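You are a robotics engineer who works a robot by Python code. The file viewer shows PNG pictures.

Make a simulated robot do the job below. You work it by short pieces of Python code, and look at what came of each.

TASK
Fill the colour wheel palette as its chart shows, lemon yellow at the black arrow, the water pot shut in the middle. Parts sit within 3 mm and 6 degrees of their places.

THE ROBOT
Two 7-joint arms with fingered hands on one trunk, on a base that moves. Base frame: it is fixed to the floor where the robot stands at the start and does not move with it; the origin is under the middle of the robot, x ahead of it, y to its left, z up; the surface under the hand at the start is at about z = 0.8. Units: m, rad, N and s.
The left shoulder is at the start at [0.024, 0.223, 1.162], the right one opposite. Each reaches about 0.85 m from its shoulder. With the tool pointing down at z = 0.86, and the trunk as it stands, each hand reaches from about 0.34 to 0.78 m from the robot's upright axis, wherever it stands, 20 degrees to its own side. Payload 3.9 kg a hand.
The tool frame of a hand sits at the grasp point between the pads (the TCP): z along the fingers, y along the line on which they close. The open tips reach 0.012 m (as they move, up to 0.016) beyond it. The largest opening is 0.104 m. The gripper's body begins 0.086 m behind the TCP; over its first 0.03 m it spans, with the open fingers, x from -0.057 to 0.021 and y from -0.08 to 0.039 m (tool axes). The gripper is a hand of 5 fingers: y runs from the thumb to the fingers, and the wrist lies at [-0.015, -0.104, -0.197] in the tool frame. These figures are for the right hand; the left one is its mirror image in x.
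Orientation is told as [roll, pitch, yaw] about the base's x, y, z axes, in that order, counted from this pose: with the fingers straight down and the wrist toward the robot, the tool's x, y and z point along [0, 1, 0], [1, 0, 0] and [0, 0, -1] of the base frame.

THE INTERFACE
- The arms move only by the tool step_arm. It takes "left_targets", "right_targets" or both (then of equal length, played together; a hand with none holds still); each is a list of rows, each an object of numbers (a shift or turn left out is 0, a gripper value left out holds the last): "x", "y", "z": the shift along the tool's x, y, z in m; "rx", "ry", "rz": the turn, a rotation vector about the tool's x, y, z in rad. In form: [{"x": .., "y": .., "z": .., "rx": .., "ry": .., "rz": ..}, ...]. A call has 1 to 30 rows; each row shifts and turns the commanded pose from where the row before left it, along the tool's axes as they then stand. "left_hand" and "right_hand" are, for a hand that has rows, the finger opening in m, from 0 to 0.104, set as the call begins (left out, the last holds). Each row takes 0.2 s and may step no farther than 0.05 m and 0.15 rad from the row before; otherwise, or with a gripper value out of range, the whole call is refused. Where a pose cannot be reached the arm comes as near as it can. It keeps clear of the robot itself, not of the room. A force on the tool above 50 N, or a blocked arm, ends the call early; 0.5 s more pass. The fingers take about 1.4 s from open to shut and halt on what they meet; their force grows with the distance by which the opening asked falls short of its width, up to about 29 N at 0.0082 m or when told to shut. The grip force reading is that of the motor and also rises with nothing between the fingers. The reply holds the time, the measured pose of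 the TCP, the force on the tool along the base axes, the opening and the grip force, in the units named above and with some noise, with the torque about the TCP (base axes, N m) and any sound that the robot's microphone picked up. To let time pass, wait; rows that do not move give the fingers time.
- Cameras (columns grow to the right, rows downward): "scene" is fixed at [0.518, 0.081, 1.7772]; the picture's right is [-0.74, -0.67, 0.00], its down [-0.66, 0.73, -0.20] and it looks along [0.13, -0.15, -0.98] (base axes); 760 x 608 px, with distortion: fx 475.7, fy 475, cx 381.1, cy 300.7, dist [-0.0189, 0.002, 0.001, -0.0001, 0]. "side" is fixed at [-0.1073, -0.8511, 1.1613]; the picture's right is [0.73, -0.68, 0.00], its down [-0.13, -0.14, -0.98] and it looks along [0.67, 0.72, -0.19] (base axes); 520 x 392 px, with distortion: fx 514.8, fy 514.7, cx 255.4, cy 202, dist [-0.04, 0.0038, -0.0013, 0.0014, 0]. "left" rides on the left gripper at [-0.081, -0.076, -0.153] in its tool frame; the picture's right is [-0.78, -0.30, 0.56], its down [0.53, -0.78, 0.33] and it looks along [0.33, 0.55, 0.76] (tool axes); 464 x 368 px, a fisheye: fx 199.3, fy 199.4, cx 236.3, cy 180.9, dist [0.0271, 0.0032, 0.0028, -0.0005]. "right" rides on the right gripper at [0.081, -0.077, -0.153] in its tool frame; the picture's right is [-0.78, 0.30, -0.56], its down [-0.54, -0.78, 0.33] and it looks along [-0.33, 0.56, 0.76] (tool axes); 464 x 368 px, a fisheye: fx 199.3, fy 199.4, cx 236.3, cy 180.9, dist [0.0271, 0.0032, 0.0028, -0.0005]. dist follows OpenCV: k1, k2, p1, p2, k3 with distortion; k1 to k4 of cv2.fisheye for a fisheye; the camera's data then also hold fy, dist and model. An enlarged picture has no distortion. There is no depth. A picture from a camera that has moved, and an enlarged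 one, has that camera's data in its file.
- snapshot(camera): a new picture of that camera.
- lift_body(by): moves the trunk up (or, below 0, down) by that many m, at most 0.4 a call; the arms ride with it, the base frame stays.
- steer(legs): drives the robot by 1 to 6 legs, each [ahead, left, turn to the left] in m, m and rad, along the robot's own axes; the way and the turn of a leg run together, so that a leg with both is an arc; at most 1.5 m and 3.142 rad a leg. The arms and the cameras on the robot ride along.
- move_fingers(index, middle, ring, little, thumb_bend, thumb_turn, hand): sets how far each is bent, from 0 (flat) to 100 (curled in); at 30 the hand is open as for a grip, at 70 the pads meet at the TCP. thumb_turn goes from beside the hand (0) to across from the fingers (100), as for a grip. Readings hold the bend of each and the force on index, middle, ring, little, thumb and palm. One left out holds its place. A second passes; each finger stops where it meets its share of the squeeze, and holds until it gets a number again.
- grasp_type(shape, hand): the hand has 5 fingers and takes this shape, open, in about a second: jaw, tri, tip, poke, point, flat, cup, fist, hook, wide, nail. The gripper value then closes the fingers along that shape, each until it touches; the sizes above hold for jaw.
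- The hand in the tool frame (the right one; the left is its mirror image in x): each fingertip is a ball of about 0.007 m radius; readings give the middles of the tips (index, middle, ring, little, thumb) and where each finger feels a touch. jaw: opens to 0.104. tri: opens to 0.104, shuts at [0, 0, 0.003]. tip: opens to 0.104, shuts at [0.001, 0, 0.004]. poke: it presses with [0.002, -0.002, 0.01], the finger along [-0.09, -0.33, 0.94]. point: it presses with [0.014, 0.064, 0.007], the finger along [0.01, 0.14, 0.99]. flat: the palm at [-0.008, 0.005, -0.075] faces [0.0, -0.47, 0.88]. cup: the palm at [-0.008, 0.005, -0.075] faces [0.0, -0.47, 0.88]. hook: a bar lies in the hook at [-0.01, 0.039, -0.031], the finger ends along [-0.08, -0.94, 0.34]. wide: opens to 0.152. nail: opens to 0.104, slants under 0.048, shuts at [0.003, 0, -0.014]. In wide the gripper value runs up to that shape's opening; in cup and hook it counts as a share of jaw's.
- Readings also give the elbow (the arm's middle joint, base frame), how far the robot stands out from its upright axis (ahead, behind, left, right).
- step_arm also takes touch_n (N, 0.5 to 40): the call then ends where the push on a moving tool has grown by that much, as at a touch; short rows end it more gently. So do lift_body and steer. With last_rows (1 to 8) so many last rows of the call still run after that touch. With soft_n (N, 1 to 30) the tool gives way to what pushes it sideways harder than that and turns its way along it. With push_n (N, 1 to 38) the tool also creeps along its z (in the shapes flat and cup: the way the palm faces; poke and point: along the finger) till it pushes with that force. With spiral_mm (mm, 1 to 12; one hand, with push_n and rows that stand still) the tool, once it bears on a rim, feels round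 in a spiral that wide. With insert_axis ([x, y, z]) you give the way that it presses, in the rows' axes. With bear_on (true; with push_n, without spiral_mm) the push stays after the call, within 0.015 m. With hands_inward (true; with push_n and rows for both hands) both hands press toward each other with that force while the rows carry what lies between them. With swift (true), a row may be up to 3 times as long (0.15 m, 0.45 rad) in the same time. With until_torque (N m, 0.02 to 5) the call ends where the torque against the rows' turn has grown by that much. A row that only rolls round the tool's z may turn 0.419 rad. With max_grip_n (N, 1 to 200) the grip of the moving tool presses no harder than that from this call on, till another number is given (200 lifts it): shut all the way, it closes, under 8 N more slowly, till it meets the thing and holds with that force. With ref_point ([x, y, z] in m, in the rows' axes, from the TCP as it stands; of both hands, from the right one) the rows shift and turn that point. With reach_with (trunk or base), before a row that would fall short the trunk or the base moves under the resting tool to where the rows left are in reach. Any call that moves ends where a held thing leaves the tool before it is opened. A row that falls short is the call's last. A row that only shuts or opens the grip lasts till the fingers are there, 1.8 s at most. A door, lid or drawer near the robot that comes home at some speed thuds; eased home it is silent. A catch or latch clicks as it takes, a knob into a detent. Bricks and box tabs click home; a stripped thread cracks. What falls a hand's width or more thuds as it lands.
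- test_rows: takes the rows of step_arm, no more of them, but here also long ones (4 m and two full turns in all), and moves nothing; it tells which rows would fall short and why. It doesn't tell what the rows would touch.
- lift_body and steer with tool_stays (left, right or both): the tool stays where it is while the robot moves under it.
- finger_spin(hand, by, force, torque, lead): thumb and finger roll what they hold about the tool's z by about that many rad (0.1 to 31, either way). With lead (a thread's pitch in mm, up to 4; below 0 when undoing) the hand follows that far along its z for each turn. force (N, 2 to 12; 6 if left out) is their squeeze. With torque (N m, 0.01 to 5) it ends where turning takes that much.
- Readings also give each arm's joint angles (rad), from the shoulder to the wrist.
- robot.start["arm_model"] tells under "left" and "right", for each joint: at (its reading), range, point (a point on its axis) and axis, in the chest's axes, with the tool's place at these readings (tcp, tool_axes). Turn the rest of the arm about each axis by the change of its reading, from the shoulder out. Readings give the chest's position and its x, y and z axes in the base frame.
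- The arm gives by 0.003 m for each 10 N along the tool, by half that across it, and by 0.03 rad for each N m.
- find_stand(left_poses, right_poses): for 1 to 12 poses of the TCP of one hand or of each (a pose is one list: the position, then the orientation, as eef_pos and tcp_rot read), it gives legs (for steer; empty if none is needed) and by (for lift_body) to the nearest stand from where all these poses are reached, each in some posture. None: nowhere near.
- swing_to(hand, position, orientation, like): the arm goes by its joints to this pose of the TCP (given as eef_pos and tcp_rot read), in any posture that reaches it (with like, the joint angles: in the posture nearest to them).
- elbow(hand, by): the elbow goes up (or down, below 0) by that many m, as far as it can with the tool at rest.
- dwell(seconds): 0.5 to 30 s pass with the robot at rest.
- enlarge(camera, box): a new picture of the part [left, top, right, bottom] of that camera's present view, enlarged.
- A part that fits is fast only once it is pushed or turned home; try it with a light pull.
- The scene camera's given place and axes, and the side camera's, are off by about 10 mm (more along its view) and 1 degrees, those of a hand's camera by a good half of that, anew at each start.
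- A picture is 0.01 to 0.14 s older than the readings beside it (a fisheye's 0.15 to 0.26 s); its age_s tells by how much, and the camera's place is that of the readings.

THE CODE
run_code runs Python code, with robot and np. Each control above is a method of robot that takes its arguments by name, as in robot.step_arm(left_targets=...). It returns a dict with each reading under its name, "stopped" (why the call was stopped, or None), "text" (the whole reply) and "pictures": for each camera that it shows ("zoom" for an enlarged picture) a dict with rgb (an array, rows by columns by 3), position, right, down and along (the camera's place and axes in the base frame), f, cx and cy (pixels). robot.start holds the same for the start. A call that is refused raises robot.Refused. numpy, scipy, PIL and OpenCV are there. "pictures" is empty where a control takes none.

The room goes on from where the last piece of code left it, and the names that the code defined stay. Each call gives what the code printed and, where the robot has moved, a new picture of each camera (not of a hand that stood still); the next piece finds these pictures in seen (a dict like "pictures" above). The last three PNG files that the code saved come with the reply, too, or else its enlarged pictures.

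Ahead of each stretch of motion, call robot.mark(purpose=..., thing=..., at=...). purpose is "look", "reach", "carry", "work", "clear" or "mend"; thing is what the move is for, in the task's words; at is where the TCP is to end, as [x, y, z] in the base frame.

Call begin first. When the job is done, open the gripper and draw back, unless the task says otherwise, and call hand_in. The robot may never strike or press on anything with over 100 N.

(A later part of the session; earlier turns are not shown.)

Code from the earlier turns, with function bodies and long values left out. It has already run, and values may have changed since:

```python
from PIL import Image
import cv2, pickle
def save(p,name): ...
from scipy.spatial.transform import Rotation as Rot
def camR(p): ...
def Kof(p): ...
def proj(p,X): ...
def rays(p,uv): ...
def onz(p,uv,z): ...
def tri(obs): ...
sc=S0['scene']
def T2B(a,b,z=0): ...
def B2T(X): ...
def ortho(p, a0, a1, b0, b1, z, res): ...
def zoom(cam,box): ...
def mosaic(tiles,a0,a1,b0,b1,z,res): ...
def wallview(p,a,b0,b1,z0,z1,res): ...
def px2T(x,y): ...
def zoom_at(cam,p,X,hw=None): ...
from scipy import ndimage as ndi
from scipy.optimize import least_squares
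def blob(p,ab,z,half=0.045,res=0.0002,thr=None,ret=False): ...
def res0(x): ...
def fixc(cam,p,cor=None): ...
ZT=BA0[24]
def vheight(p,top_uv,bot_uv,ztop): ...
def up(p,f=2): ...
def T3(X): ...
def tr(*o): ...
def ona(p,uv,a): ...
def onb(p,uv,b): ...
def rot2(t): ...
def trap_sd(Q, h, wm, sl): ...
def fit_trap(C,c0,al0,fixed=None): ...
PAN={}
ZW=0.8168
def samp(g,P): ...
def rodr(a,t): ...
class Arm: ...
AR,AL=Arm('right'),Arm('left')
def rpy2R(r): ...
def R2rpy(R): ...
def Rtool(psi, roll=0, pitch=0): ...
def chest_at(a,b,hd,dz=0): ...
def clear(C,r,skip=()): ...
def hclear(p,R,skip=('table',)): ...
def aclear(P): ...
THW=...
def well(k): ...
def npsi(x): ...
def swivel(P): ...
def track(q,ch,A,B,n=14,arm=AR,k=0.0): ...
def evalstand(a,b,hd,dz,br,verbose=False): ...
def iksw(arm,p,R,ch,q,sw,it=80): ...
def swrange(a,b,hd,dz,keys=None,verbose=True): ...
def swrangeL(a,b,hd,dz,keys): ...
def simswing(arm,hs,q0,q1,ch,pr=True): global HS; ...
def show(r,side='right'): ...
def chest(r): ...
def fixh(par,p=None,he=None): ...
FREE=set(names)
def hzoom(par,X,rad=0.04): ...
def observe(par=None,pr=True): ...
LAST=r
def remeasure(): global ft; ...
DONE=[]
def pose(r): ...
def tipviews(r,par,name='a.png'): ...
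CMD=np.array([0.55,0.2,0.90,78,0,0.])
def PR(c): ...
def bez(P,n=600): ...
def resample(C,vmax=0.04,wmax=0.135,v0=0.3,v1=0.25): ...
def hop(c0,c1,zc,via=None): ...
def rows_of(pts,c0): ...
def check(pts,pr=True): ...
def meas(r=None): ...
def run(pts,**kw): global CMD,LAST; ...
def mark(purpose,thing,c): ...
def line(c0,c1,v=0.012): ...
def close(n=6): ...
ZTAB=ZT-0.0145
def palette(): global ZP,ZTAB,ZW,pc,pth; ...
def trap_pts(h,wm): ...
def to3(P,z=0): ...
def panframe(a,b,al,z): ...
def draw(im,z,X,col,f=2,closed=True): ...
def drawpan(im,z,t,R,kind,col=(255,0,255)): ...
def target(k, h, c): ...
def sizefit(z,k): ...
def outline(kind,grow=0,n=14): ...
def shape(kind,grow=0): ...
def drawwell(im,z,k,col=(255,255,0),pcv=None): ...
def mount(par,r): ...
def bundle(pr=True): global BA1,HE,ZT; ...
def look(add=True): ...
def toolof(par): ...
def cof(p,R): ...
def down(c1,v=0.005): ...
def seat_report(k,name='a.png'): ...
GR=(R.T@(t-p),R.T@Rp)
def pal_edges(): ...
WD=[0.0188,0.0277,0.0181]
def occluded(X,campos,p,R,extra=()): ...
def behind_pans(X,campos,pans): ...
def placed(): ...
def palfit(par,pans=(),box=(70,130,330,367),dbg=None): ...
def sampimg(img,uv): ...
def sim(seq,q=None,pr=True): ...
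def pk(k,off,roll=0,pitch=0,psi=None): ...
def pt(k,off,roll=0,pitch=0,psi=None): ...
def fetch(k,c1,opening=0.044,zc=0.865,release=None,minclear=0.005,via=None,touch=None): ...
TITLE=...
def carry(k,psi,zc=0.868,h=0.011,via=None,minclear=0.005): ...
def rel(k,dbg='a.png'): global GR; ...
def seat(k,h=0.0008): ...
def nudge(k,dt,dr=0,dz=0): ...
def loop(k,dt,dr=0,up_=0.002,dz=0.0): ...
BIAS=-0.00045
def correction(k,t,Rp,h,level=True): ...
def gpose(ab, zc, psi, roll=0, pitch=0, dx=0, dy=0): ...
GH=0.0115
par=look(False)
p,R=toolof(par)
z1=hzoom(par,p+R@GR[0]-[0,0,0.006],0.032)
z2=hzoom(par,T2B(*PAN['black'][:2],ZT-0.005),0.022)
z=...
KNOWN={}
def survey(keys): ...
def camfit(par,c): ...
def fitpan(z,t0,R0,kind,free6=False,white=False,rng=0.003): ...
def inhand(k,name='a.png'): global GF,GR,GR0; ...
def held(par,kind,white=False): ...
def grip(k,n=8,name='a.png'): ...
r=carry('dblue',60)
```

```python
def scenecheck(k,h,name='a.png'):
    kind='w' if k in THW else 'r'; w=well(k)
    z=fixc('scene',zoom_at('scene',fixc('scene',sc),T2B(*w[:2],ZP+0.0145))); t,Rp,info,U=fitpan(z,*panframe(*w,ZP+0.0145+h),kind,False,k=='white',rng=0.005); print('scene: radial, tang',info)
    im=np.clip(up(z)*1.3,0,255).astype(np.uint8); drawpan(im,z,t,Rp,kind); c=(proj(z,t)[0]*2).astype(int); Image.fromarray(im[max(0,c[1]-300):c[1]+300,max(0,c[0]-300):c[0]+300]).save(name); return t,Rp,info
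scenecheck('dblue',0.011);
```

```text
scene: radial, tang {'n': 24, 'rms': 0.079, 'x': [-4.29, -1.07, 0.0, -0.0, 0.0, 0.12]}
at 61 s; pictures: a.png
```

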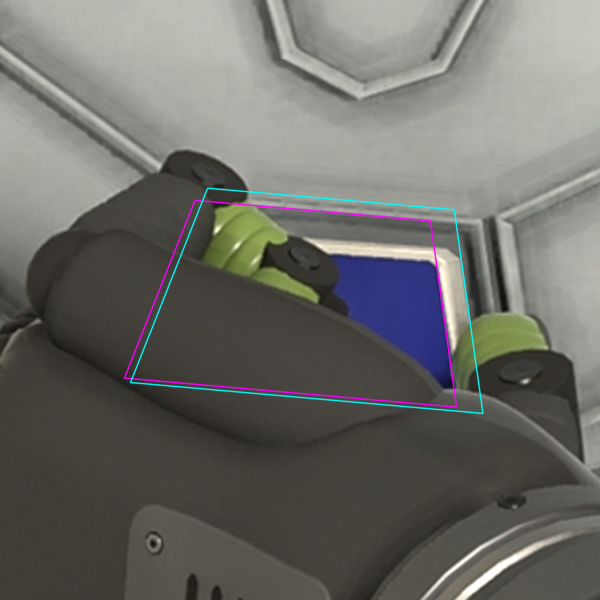

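```python
def scenecheck(k,t,Rp,name='b.png'):
    kind='w' if k in THW else 'r'; w=well(k)
    z=fixc('scene',zoom_at('scene',fixc('scene',sc),t)); t2,Rp2,info,U=fitpan(z,t,Rp,kind,False,k=='white',rng=0.002); print('scene: vs well mm',np.round((T3(t2)[:2]-w[:2])*1e3,1),info)
    im=np.clip(up(z)*1.3,0,255).astype(np.uint8); drawpan(im,z,t2,Rp2,kind); c=(proj(z,t)[0]*2).astype(int); Image.fromarray(im[max(0,c[1]-300):c[1]+300,max(0,c[0]-300):c[0]+300]).save(name); return t2,Rp2,info
t,Rp,d,info=rel('dblue'); t2,Rp2,i2=scenecheck('dblue',t,Rp)
if np.linalg.norm(t2-t)<0.002:
    tm=0.3*t+0.7*(t2+BIAS*Rtool(CMD[3])[:,0])
    c1=correction('dblue',tm,Rp,0.0012); mark('carry',TITLE['dblue'],c1); r=run(down(c1),touch_n=2.5); t,Rp,d,info=rel('dblue'); scenecheck('dblue',t,Rp)
```

```text
palette seen off by mm [ 1.52 -1.25  0.43] deg [-0.15  0.16  0.01] n 74 / 125 mean res wedge 0.09 round -0.05
pan vs well mm [-2.9  1.6 10.9] yaw 0.9 tilt 0.9 {'n': 45, 'rms': 0.122, 'x': [0.44, 0.27, -0.0, -0.42, 0.02, 0.76]}
scene: vs well mm [-2.3  0.6] {'n': 17, 'rms': 0.105, 'x': [-1.01, 0.58, 0.0, -0.0, 0.0, -0.76]}
corr mm [ 2.7 -1.  -9.7] deg [-0.88 -0.   -0.  ]
t 62.7 stopped in row 4 (right hand): the force on the tool changed by as much as was asked; the commanded pose now lies on the row's line, as far along as the tool got err mm [-1.   0.5  1.5] deg [-0.35  0.1   0.29] F [-0.8, 0.9, 0.5] w 0.0447 ff [7.6, 0.1, 0.1, 0.0, 7.3, 0.0] sw 30 ["right joints allow a turn about the tool's z of: [0.873, -2.793]", "stopped in row 4 (right hand): the force on the tool changed by as much as was asked; the commanded pose now lies on the row's line, as far along as the tool got"]
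palette seen off by mm [0.04 0.69 0.47] deg [ 0.01 -0.04  0.17] n 56 / 115 mean res wedge 0.04 round -0.10
pan vs well mm [-0.2 -0.3  1.7] yaw -0.5 tilt 4.6 {'n': 45, 'rms': 0.092, 'x': [1.05, 0.03, -0.0, -0.89, 4.4, 0.54]}
scene: vs well mm [-0.6 -0.5] {'n': 16, 'rms': 0.148, 'x': [0.18, 0.37, 0.0, 0.0, 0.0, -1.02]}
at 63 s; pictures: scene, right, side, a.png, b.png
```

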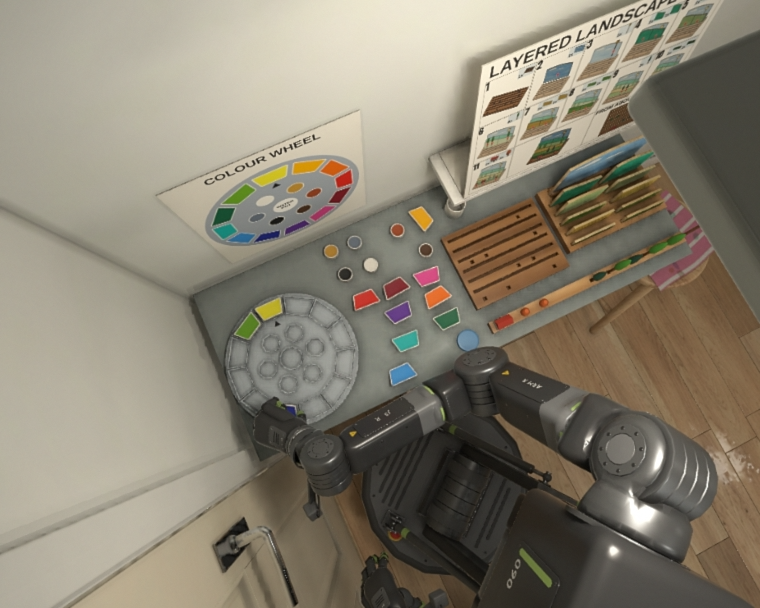

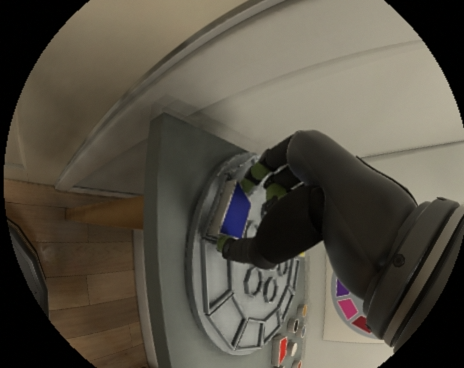

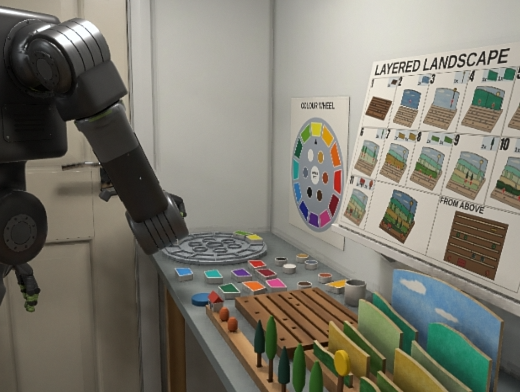

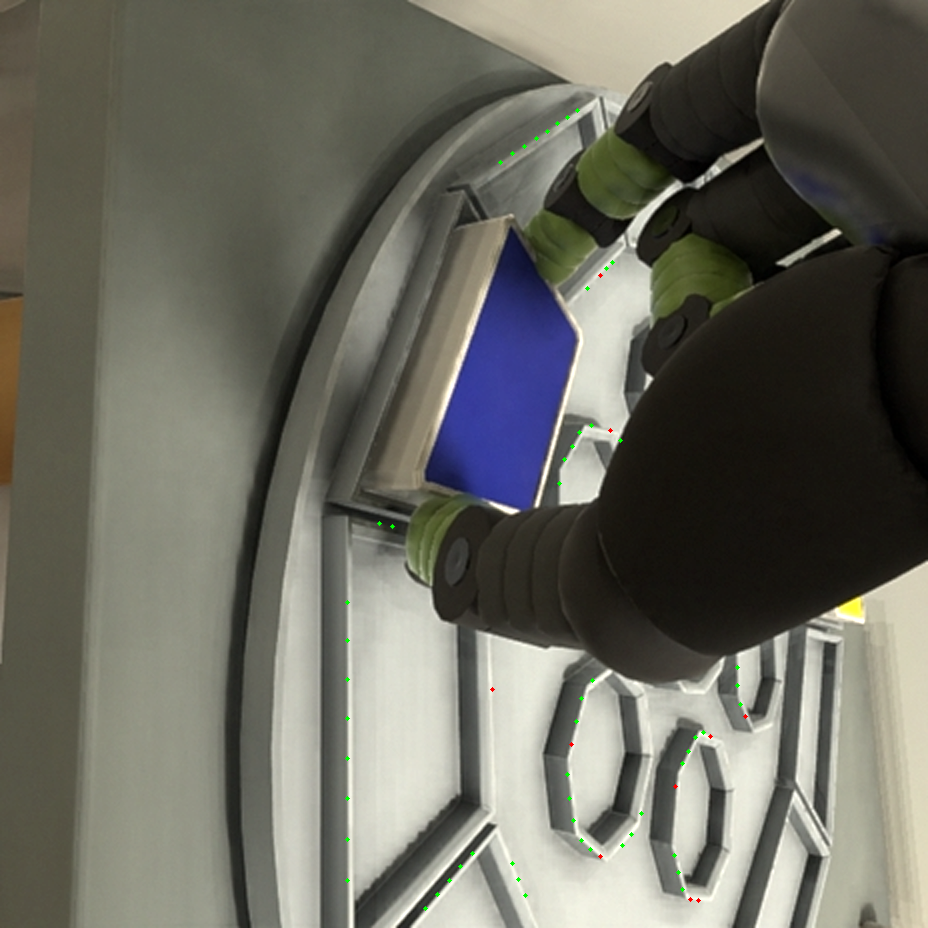

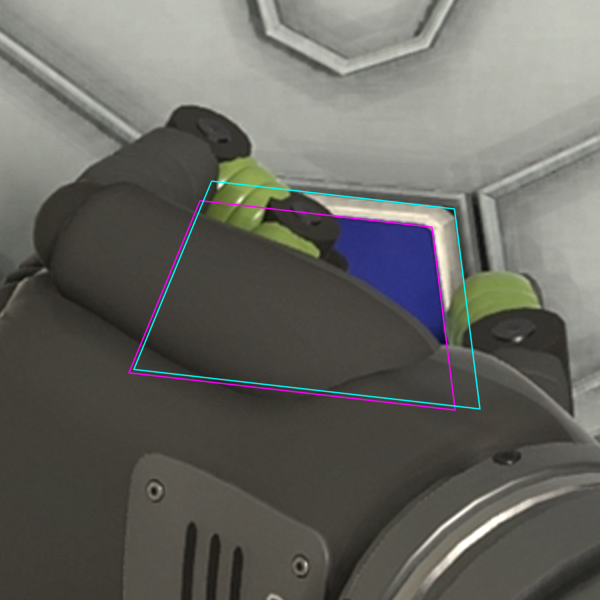

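```python
import re
CMD=c1.copy(); CMD[2]+=0.0003
def run(pts,**kw):
    global CMD,LAST
    pts=list(pts)
    while pts:
        n=len(pts) if len(pts)<=30 else (len(pts)+1)//2
        part,pts=pts[:n],pts[n:]; c0=CMD.copy()
        r=robot.step_arm(right_targets=rows_of(part,CMD),**kw); LAST=r; CMD=np.array(part[-1],float); m=meas(r); d=m-CMD
        ex=[l for l in r['text'].split('\n') if not l.startswith(('left_','right_','time_s','trunk','robot x','stands','chest','right joints allow','stopped'))]
        print('t %.1f'%r['time_s'],r['stopped'],'err mm',np.round(d[:3]*1e3,1),'deg',np.round(d[3:],2),'F',r['right_ft_force'],'w',r['right_grip_width'],'ff',r['right_finger forces'],'sw %.0f'%swivel(AR.fk(r['right_joint angles'],chest(r))[2]),ex or '')
        if r['stopped']:
            mm=re.search(r'row (\d+)',r['stopped'])
            if mm and "row's line" in r['stopped']:
                i=int(mm.group(1))-1; A=np.array(part[i-1] if i else c0); B=np.array(part[i]); u=np.clip((m-A)[:3]@(B-A)[:3]/max(1e-12,(B-A)[:3]@(B-A)[:3]),-1,1); CMD=A+u*(B-A)
            else: CMD=m
            break
    return r
loop('dblue',0.0,0.001,0.0015,-0.0012); t,Rp,d,info=rel('dblue')
```

```text
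t 64.0 None err mm [-0.3  0.2  2.2] deg [-0.26  0.16  0.35] F [-0.4, 0.1, 1.3] w 0.0447 ff [7.4, 0.1, 0.0, 0.0, 7.3, 0.0] sw 30 
palette seen off by mm [-0.13  0.74  0.21] deg [ 0.09 -0.04  0.25] n 59 / 114 mean res wedge 0.05 round -0.01
pan vs well mm [-0.3 -0.3  1.9] yaw -0.6 tilt 4.5 {'n': 45, 'rms': 0.106, 'x': [1.2, 0.22, -0.0, -0.81, 4.24, 0.43]}
at 64 s; pictures: scene, side, a.png
```

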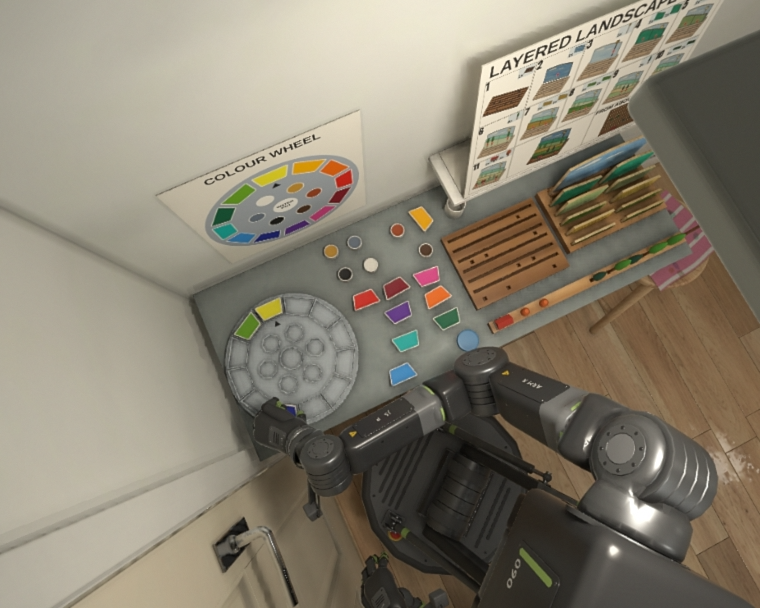

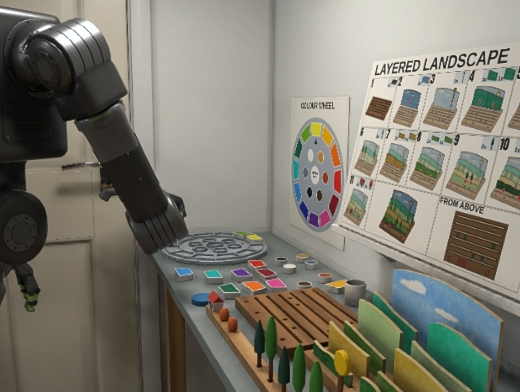

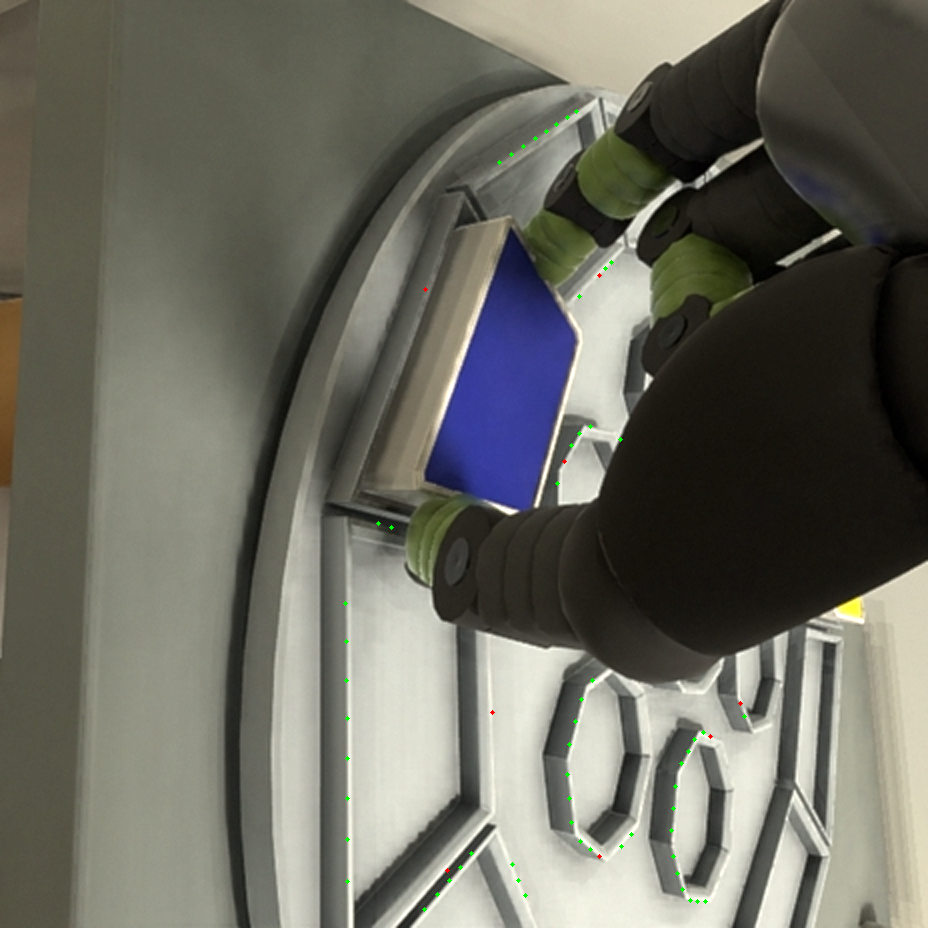

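```python
def reseat(k,t,Rp,h=0.0005,lift=0.004,extra=(0,0)):
    global BIAS
    c1=correction(k,t,Rp,h); c1[:2]+=rot2(well(k)[2])@np.array(extra); u0=CMD.copy(); u0[2]+=lift*0.7; u1=c1.copy(); u1[2]=CMD[2]+lift; m=(u1+c1)/2
    mark('mend',TITLE[k],c1); return run([(u0+u1)/2,u1,u1,m,c1],touch_n=3.5)
BIAS=0.0
CMD_=CMD.copy(); r=reseat('dblue',t,Rp,0.0012,0.0055,extra=(-0.0003,-0.0003)); t,Rp,d,info=rel('dblue'); scenecheck('dblue',t,Rp);
```

```text
corr mm [ 0.4  0.2 -0.5] deg [ 0.99 -4.36 -0.99]
t 65.3 None err mm [ 0.2 -0.6  2.3] deg [-0.19  0.23  0.32] F [-0.1, -0.3, 0.6] w 0.0447 ff [7.8, 0.0, 0.0, 0.0, 8.5, 0.0] sw 29 
palette seen off by mm [-0.65  2.05 -0.06] deg [0.03 0.38 0.07] n 46 / 115 mean res wedge 0.04 round -0.03
pan vs well mm [ 2.2 -0.8  1.2] yaw -0.0 tilt 1.6 {'n': 45, 'rms': 0.116, 'x': [1.38, 0.28, -0.0, -0.58, 2.28, 0.35]}
scene: vs well mm [ 1.6 -0.6] {'n': 11, 'rms': 0.198, 'x': [0.61, 0.13, 0.0, 0.0, 0.0, -8.12]}
at 65 s; pictures: scene, right, side, a.png, b.png
```

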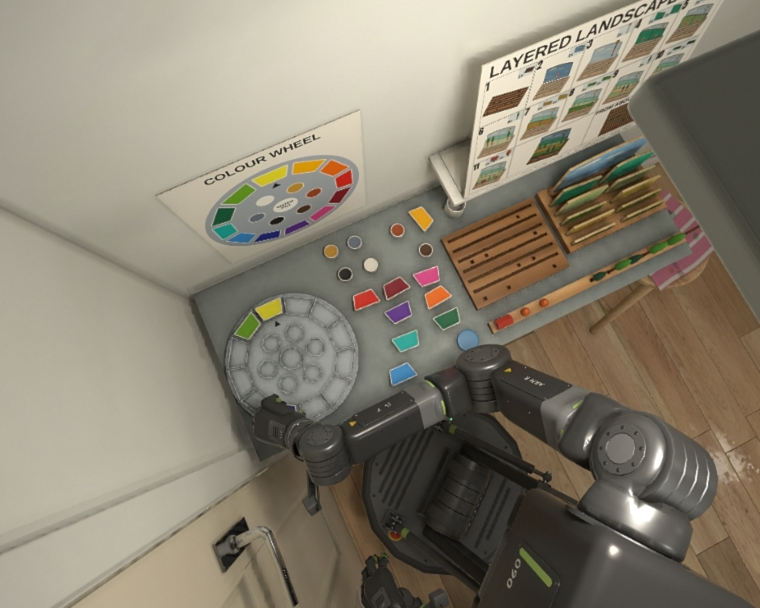

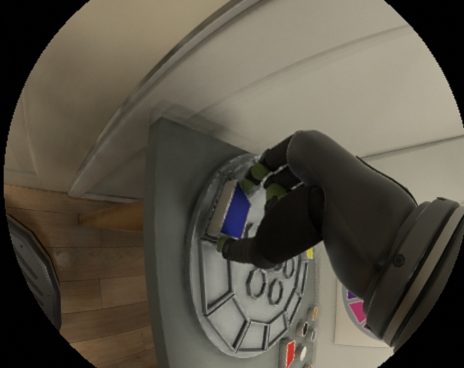

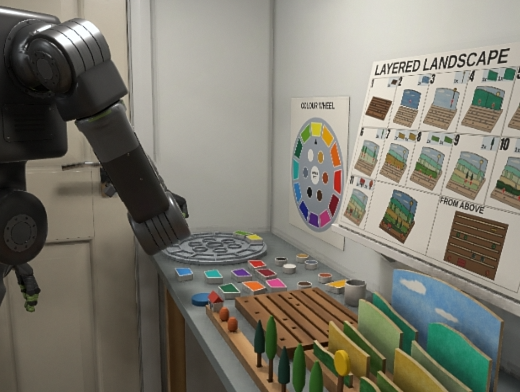

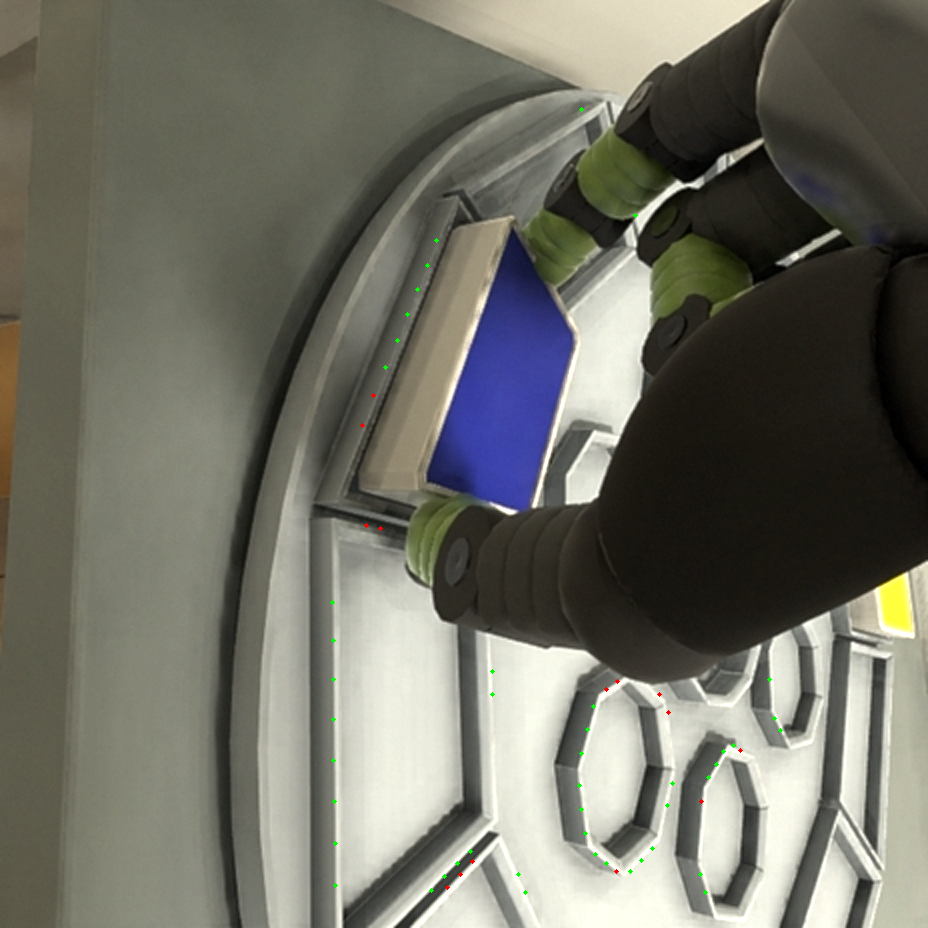

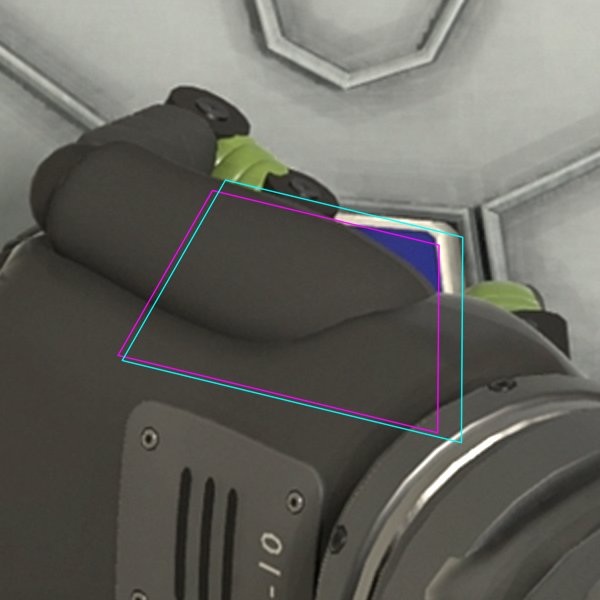

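```python
par=look(False); p,R=toolof(par); w=well('dblue')
e1=T2B(*(w[:2]+rot2(w[2])@[0.016,0.018]),ZW); e2=T2B(*(w[:2]+rot2(w[2])@[0.016,-0.018]),ZW)
Image.fromarray(np.clip(np.hstack([up(hzoom(par,e1,0.02),1.6),up(hzoom(par,e2,0.02),1.6)])*1.4,0,255).astype(np.uint8)).save('a.png')
z=fixc('scene',zoom_at('scene',fixc('scene',sc),T2B(*w[:2],ZP+0.0145))); t0,R0=panframe(*w,ZP+0.0145+0.002)
im=np.clip(up(z,4)*1.3,0,255).astype(np.uint8); draw(im,z,to3(shape('w'))@R0.T+t0,(255,0,255),4); c=(proj(z,t0)[0]*4).astype(int); Image.fromarray(im[c[1]-350:c[1]+150,c[0]-200:c[0]+500]).save('b.png')
print(LAST['right_touch'],LAST['right_torque'])
```

```text
[[0.0003, 0.0244, 0.0041], None, None, None, [0.0009, -0.0282, 0.0033]] [-0.04, 0.02, -0.03]
at 65 s; pictures: a.png, b.png
```

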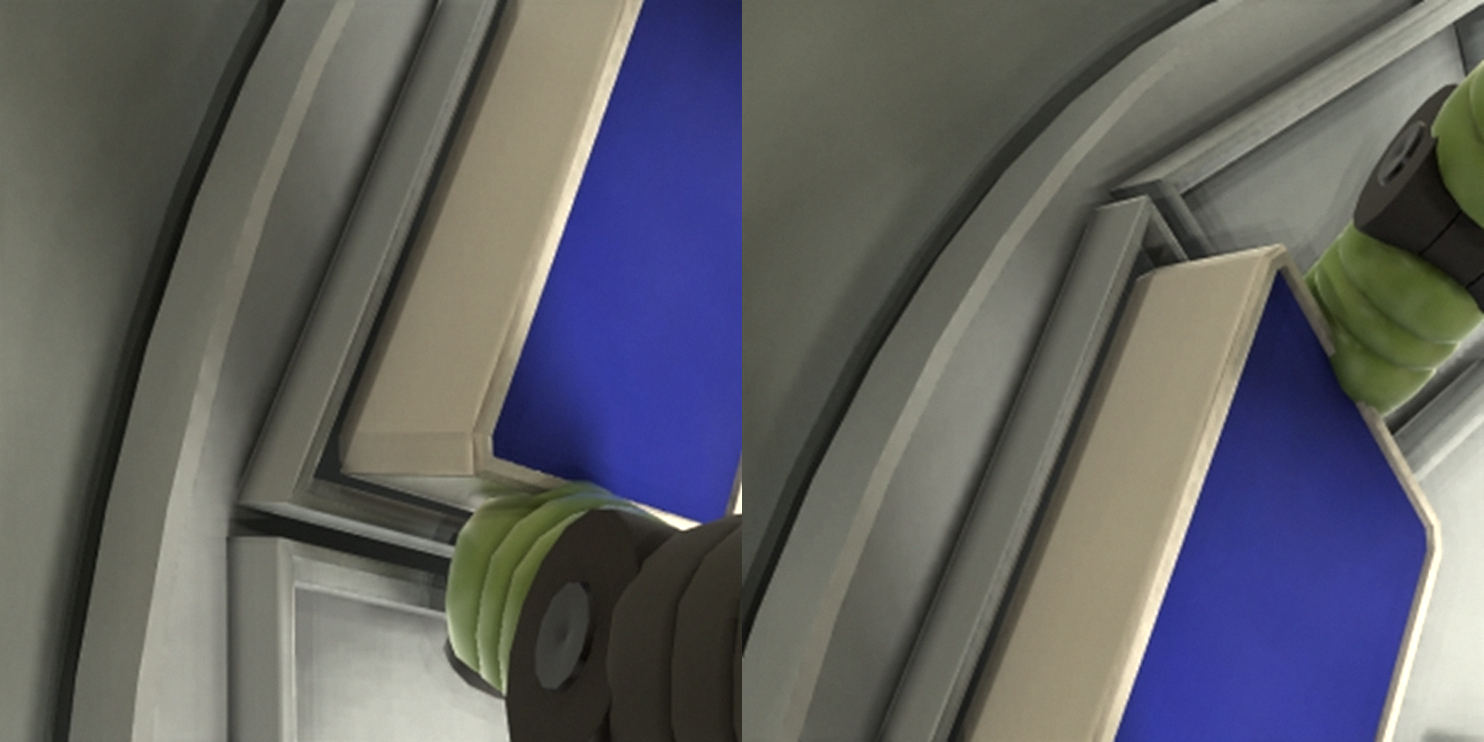

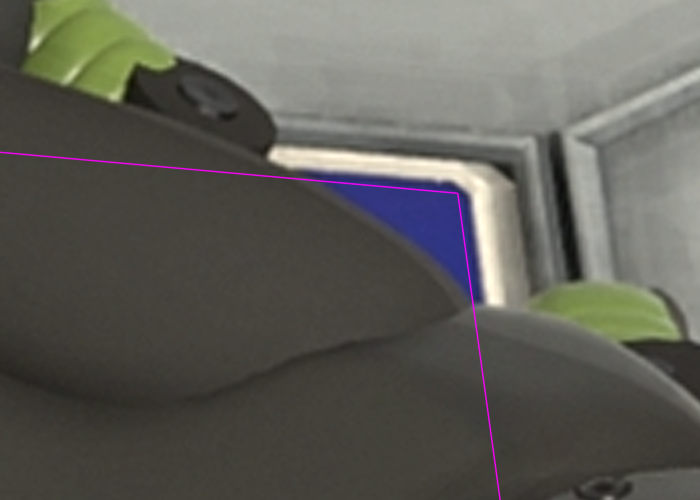

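```python
t,Rp,info,z=held(par,'w'); print(T3(t),info)
x,sd=camfit(par,t)
z=fixh(par,zoom('right',(185,160,265,300)))
im=np.clip(up(z,2.6)*1.3,0,255).astype(np.uint8)
dR=Rot.from_rotvec(x[3:]).as_matrix()
def dw(im,z,X,col): draw(im,z,(X-t)@dR.T+t+x[:3],col,2.6)
for k in['dblue','purple','lblue']:
    t0,R0=panframe(*well(k),ZW); dw(im,z,to3(trap_pts(WD[0],WD[1]))@R0.T+t0,(255,255,0)); dw(im,z,to3(trap_pts(WD[0],WD[1]),-0.005)@R0.T+t0,(255,128,0))
draw(im,z,to3(shape('w'))@Rp.T+t,(255,0,255),2.6); draw(im,z,to3(shape('w',0.0015),-0.0145)@Rp.T+t,(0,255,255),2.6)
Image.fromarray(im).save('a.png'); print('pan vs well',np.round((T3(t-x[:3])-[*well('dblue')[:2],ZP+0.0145])*1e3,1))
```

```text
[0.4889 0.4732 0.827 ] {'n': 44, 'rms': 0.132, 'x': [1.39, 0.29, -0.0, -0.59, 2.29, 0.39]}
world seen off by mm [0. 0. 0.] sd z 1.50 deg [0. 0. 0.] [] rms 0.00
pan vs well [1.6 1.3 1.2]
at 65 s; pictures: a.png
```

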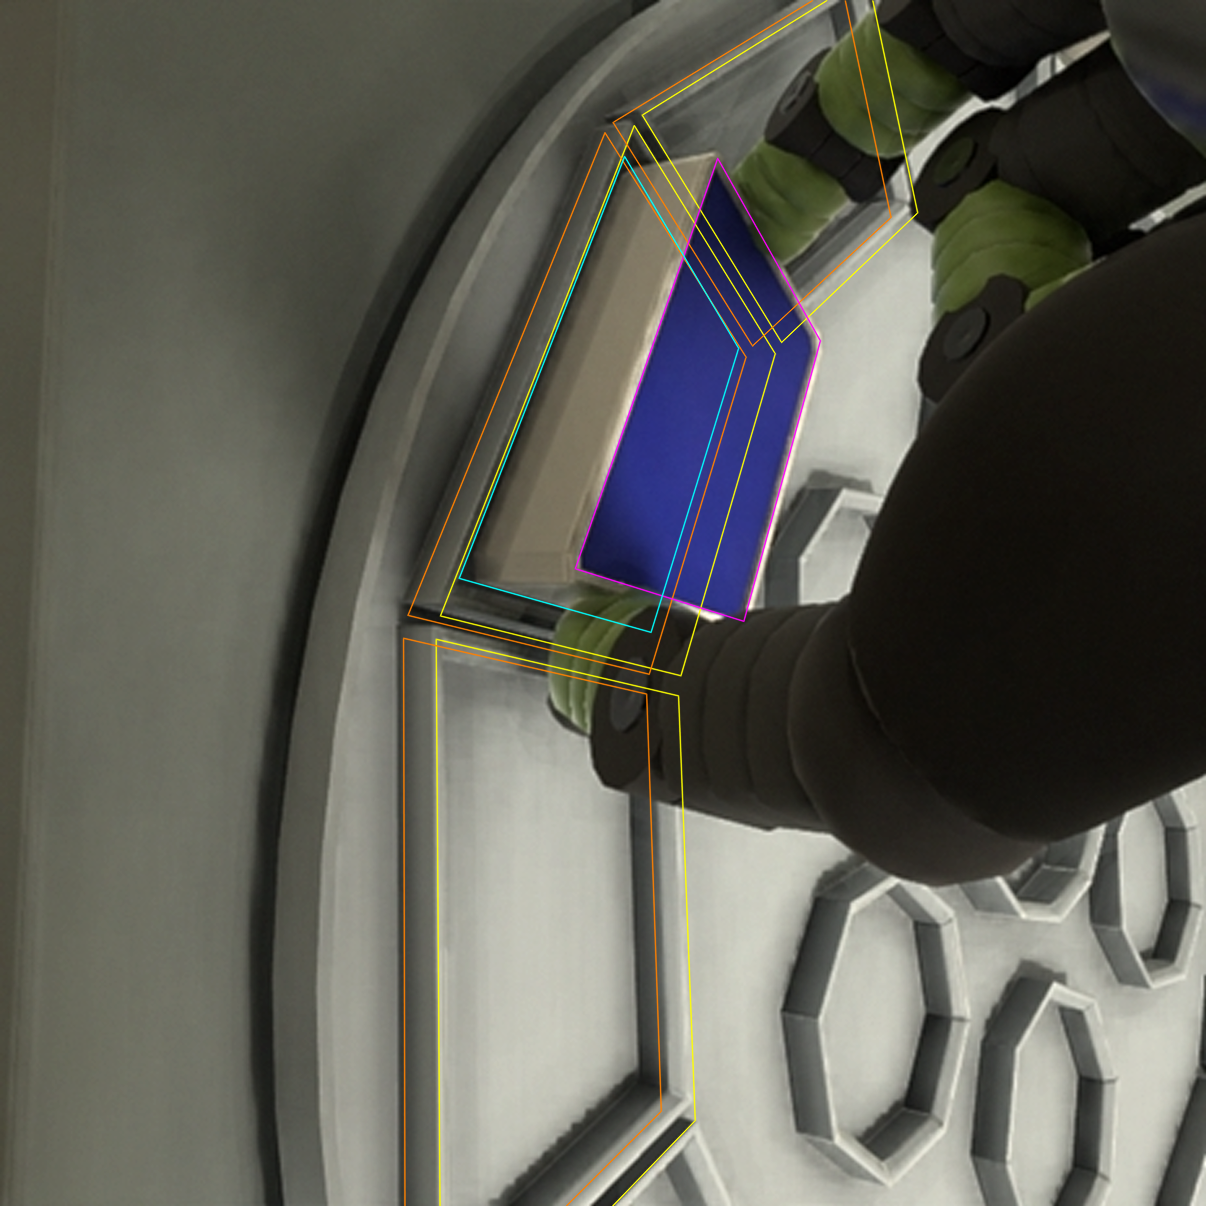

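```python
def simq(seq,q=None,c0=None,zc=0.87):
    q=np.array(LAST['right_joint angles']) if q is None else q; ch=chest(LAST); c0=CMD.copy() if c0 is None else c0
    for n,c in seq:
        pts=resample(hop(c0,c,zc)); hc=(9,);ac=(9,);mm=(9,);em=0
        for cc in pts:
            p,R=PR(cc); q,e=AR.ik(p,R,ch,q); em=max(em,e); hc=min(hc,hclear(p,R)); P=AR.fk(q,ch)[2]; ac=min(ac,aclear(P)); m=np.minimum(q-AR.lo,AR.hi-q); mm=min(mm,(m.min(),m.argmin()+1))
        print('%14s'%n,'%4.0f'%c[3],'n',len(pts),'hand %.3f %s%d arm %.3f %s jm %.2f j%d err %.4f'%(hc+ac[:2]+mm+(em,)),'sw %.0f'%swivel(P),np.round(q,2))
        c0=np.array(c,float)
    return q
ch=chest(LAST)
def swscan(n,c):
    q=np.array([0.4,0.6,-0.7,1.8,0.6,-1.2,0.2]); H=np.array([0.55,0.22,0.88,60,0,0.])
    for t in np.linspace(0,1,12): q,e=iksw(AR,*PR(H+(c-H)*t),ch,q,60)
    s=''
    for sw in range(0,121,10):
        q,e=iksw(AR,*PR(c),ch,q,sw); m=np.minimum(q-AR.lo,AR.hi-q); cl=aclear(AR.fk(q,ch)[2])
        s+=('R' if e>1e-3 else str(m.argmin()+1) if m.min()<0.05 else cl[1][0] if cl[0]<0.01 else '.')
    h=hclear(*PR(c)); print('%14s'%n,c[3:],s,'hand %.3f %s'%h[:2])
for roll in(-15,0,15):
    swscan(*pt('pink',90,roll)); swscan(*pk('pink',90,roll)); swscan(*pt('pink',0,roll)); swscan(*pt('orange',-90,roll)); swscan(*pk('purple',180,roll)); swscan(*pt('purple',0,roll)); swscan(*pk('pink',180,roll))
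```

```text
pink put [-60.1608 -15.       0.    ] 6666666777777 hand 0.050 handle
     pink pick [ 84.7681 -15.       0.    ] 6pppppppppppp hand -0.024 poster
      pink put [209.8392 -15.       0.    ] 6666666...... hand 0.058 left
    orange put [209.8392 -15.       0.    ] RRRRRRRRRRRRR hand 0.049 back
   purple pick [181.9013 -15.       0.    ] 6666666...... hand 0.078 back
    purple put [179.8392 -15.       0.    ] 6666......... hand 0.048 left
     pink pick [174.7681 -15.       0.    ] 66666666..... hand 0.019 poster
      pink put [-60.1608   0.       0.    ] 6666666667777 hand 0.046 handle
     pink pick [84.7681  0.      0.    ] ............. hand 0.011 board
      pink put [209.8392   0.       0.    ] 666666....... hand 0.102 left
    orange put [209.8392   0.       0.    ] 666666....... hand 0.026 back
   purple pick [181.9013   0.       0.    ] 666666....... hand 0.064 shelf
    purple put [179.8392   0.       0.    ] 666.......... hand 0.095 frame
     pink pick [174.7681   0.       0.    ] 6666666.ppppp hand -0.019 poster
      pink put [-60.1608  15.       0.    ] 666666666.... hand 0.048 frame
     pink pick [84.7681 15.      0.    ] ............. hand 0.011 board
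      pink put [209.8392  15.       0.    ] 66666........ hand 0.147 left
    orange put [209.8392  15.       0.    ] 7776677777777 hand 0.007 back
   purple pick [181.9013  15.       0.    ] 66666........ hand 0.026 shelf
    purple put [179.8392  15.       0.    ] 66........... hand 0.113 frame
     pink pick [174.7681  15.       0.    ] 666666ppppppp hand -0.018 shelf
at 65 s; pictures: none, as the robot has not moved
```

```python
seq=[]
for k,off,roll,pitch in [('orange',-90,4,0),('lblue',0,5,2),('dgreen',0,0,2),('turq',0,0,3),('dred',180,0,2),('red',180,0,2),('pink',0,10,0),('purple',180,5,0)]:
    seq+=[pk(k,off,roll,pitch),pt(k,off,roll,pitch)]
simq(seq);
```

```text
orange pick   95 n 14 hand 0.012 board4 arm 0.041 house jm 0.34 j4 err 0.0001 sw 118 [-0.26  1.51 -0.48  1.84  2.06 -0.42 -1.29]
    orange put  210 n 19 hand 0.019 board4 arm 0.027 back jm 0.02 j6 err 0.0001 sw 64 [ 1.1   0.27 -1.07  0.49  1.3  -1.93 -2.84]
    lblue pick  179 n 10 hand 0.021 back28 arm 0.029 back jm 0.02 j6 err 0.0002 sw 68 [ 0.48  0.84 -0.83  1.74  1.59 -1.58 -1.85]
     lblue put  120 n 12 hand 0.023 left11 arm 0.086 sheets jm 0.39 j6 err 0.0000 sw 45 [ 0.77  0.29 -0.82  1.2   1.19 -1.12 -0.97]
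   dgreen pick    0 n 19 hand 0.024 left11 arm 0.052 trees jm 0.09 j4 err 0.0000 sw 60 [-0.6   0.69 -0.04  2.33 -0.11 -1.31  1.22]
    dgreen put   60 n 15 hand 0.028 left2 arm 0.052 house jm 0.11 j4 err 0.0000 sw 39 [ 0.73  0.26 -0.7   1.18  0.52 -0.97  0.15]
     turq pick   -4 n 13 hand 0.029 left2 arm 0.045 house jm 0.21 j4 err 0.0000 sw 39 [-0.19  0.58 -0.44  2.24 -0.26 -1.62  1.32]
      turq put   90 n 16 hand 0.012 left2 arm 0.053 house jm 0.20 j4 err 0.0000 sw 48 [ 0.8   0.3  -0.85  1.14  1.01 -0.93 -0.43]
     dred pick    4 n 15 hand 0.012 left2 arm 0.055 sheets jm 0.42 j4 err 0.0000 sw 64 [-0.06  0.87 -0.35  2.02  0.13 -1.3   1.24]
      dred put   60 n 11 hand 0.090 board12 arm 0.055 sheets jm 0.34 j4 err 0.0000 sw 59 [ 0.26  0.79 -0.71  2.02  0.45 -1.02  0.51]
      red pick   -3 n 12 hand 0.128 back2 arm 0.059 house jm 0.39 j4 err 0.0000 sw 48 [ 0.17  0.64 -0.48  1.9  -0.   -1.52  1.27]
       red put   90 n 16 hand 0.128 back2 arm 0.058 sheets jm 0.44 j6 err 0.0000 sw 71 [ 0.46  0.91 -0.77  1.72  1.23 -0.85 -0.44]
     pink pick   -5 n 16 hand 0.040 board9 arm 0.067 sheets jm 0.33 j4 err 0.0000 sw 74 [-0.07  1.   -0.41  2.05  0.17 -1.5   1.38]
      pink put  210 n 32 hand 0.047 board0 arm 0.069 sheets jm 0.22 j6 err 0.0001 sw 66 [ 0.93  0.43 -1.17  1.24  1.58 -1.78 -2.31]
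   purple pick  182 n 10 hand 0.050 shelf28 arm 0.060 poster jm 0.19 j6 err 0.0000 sw 81 [ 0.72  0.94 -1.01  1.4   1.71 -1.63 -2.22]
    purple put   -0 n 27 hand 0.002 handle28 arm 0.048 house jm 0.06 j6 err 0.0001 sw 29 [ 0.46  0.13 -0.92  1.69 -0.23 -1.92  1.4 ]
at 65 s; pictures: none, as the robot has not moved
```

```python
for roll in(-15,0,15,25):
    swscan(*pk('orange',0,roll,psi=-85)); swscan(*pt('orange',0,roll,psi=30))
for roll in (0,20):
    simq([pk('orange',0,roll,psi=-85),pt('orange',0,roll,psi=30)])
    c=pk('orange',0,roll,psi=-85)[1]; check(resample(hop(CMD,c,0.87)))
```

```text
orange pick [-85. -15.   0.] .666666677777 hand 0.016 board
    orange put [ 30. -15.   0.] ............. hand 0.106 back
   orange pick [-85.   0.   0.] 6666666667777 hand 0.016 board
    orange put [30.  0.  0.] ............. hand 0.116 back
   orange pick [-85.  15.   0.] 666666666.... hand 0.016 board
    orange put [30. 15.  0.] ............. hand 0.123 back
   orange pick [-85.  25.   0.] 6666666666... hand 0.016 board
    orange put [30. 25.  0.] ............. hand 0.128 back
   orange pick  -85 n 23 hand 0.016 board1 arm 0.059 house jm 0.02 j6 err 0.0001 sw -16 [ 0.15 -0.18  0.39  1.86 -0.93 -1.92  1.44]
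    orange put   30 n 19 hand 0.019 board1 arm 0.061 house jm 0.03 j6 err 0.0000 sw 10 [ 0.2   0.14 -0.05  1.77  0.02 -1.32  0.21]
n 23 hand 0.016 board1 arm 0.059 house jm 0.02 j6 err 0.0001 sw -16 [ 0.15 -0.18  0.39  1.86 -0.93 -1.92  1.44] ['every row is in reach']
   orange pick  -85 n 23 hand 0.016 board1 arm 0.064 house jm 0.02 j6 err 0.0002 sw -31 [ 0.43 -0.26  0.67  1.61 -1.2  -1.95  1.13]
    orange put   30 n 19 hand 0.018 board1 arm 0.106 table jm 0.02 j6 err 0.0001 sw -14 [ 0.22 -0.21  0.07  1.71 -0.55 -1.26 -0.08]
n 23 hand 0.016 board1 arm 0.064 house jm 0.02 j6 err 0.0002 sw -31 [ 0.43 -0.26  0.67  1.61 -1.2  -1.95  1.13] ['every row is in reach']
at 65 s; pictures: scene, side
```

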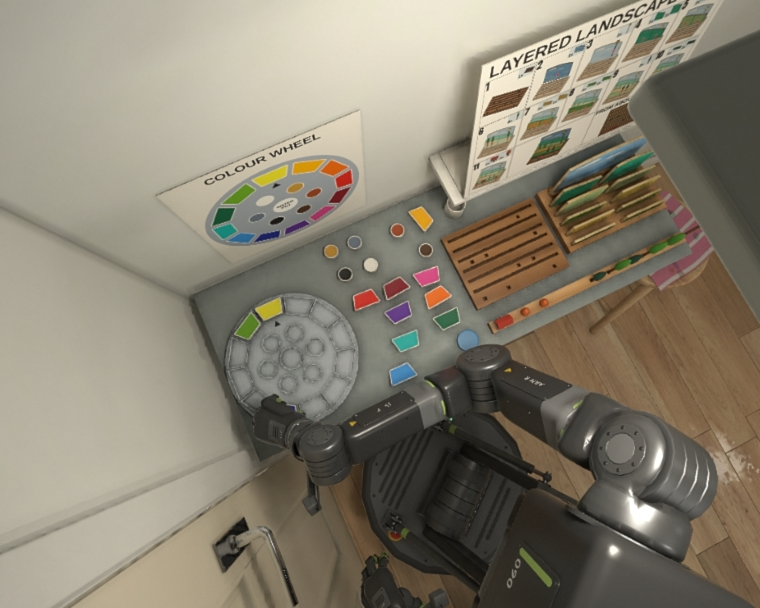

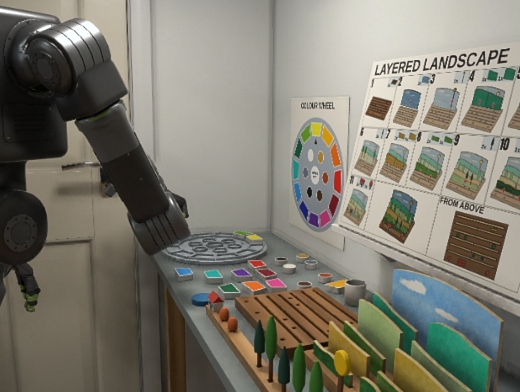

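```python
WOFF=np.array([0.0008,0.0005])   # the hand tends to end this much short
def fetch(k,c1,opening=0.042,zc=0.865,release=None,minclear=0.005,via=None,touch=None):
    c1=np.array(c1,float); c0=CMD.copy()
    if release: c0[2]+=0.001
    pts=resample(hop(c0,c1,zc,via)); ok=check(pts)
    if not(ok[2] and ok[0]>minclear and ok[1]>0.01): print('NOT RUN'); return None
    if release:
        mark('clear',TITLE[release[0]],c0); r=run([c0],right_hand=release[1])
        if release[0] not in DONE: DONE.append(release[0])
        if opening<release[1]:   # rise first, then narrow the fingers on the way
            n=next(i for i,c in enumerate(pts) if c[2]>c0[2]+0.017)+1
            r=run(pts[:n]); pts=pts[n:]
    mark('reach',TITLE[k],c1); return run(pts,right_hand=opening)
def take(k,off,roll=0,pitch=2,opening=0.042,release=None,psi=None,dx=0,dy=0,dz=0,**kw):
    psi=npsi(np.degrees(PAN[k][2])+off) if psi is None else psi
    r=fetch(k,gpose(PAN[k][:2]+WOFF,ZTAB+GH+dz,psi,roll,pitch,dx,dy),opening,release=release,**kw)
    if r and not r['stopped'] and np.linalg.norm(r['right_ft_force'])<2.2 and max(r['right_finger forces'])<0.6: grip(k); return True
    print('NOT GRIPPED'); return False
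take('turq',0,0,3,0.041,release=('dblue',0.056),dy=-0.001)
survey(['dblue'])
```

```text
n 13 hand 0.037 handle28 arm 0.043 house jm 0.21 j4 err 0.0000 sw 28 [-0.26  0.43 -0.31  2.24 -0.34 -1.56  1.16] ['every row is in reach']
t 66.0 None err mm [-0.2 -0.5  0.9] deg [-0.25  0.12  0.32] F [1.1, 0.1, 1.2] w 0.049 ff [0.1, 0.1, 0.0, 0.0, 0.6, 0.0] sw 29 
t 67.1 None err mm [-0.1  1.4 -0.2] deg [0.02 0.01 0.08] F [-0.2, -0.4, 1.0] w 0.0554 ff [0.0, 0.0, 0.0, 0.0, 0.0, 0.1] sw 28 
t 69.9 None err mm [-0.3 -0.5 -0.3] deg [-0.07 -0.06  0.27] F [-0.7, 0.4, 0.6] w 0.0409 ff [0.0, 0.0, 0.0, 0.0, 0.1, 0.1] sw 27 
t 72.1 None err mm [0.3 1.4 1.2] deg [0.03 0.11 0.15] F [-0.6, -0.1, 0.2] w 0.0287 ff [6.9, 0.0, 0.1, 0.1, 6.8, 0.0] sw 27 
touch [-0.0002, 0.0157, 0.004] [0.0004, -0.0154, 0.003] meanF [0.13, 0.08, 0.14]
world seen off by mm [ 0.87  2.89 -1.14] sd z 0.39 deg [0.01 0.03 0.08] ['red', 'lblue'] rms 0.02
in hand mm [ 0.7 -0.4  1.9] {'n': 40, 'rms': 0.218, 'x': [-1.61, -0.24, 0.0, -0.0, 0.0, -1.16]} | tilt fit [0.01, -0.13, -0.0, -1.13, 0.59, -0.22]
dblue in well: radial, tangential mm [-0.18, 0.53] deg -0.17 n 56
at 72 s; pictures: scene, right, side, a.png
```

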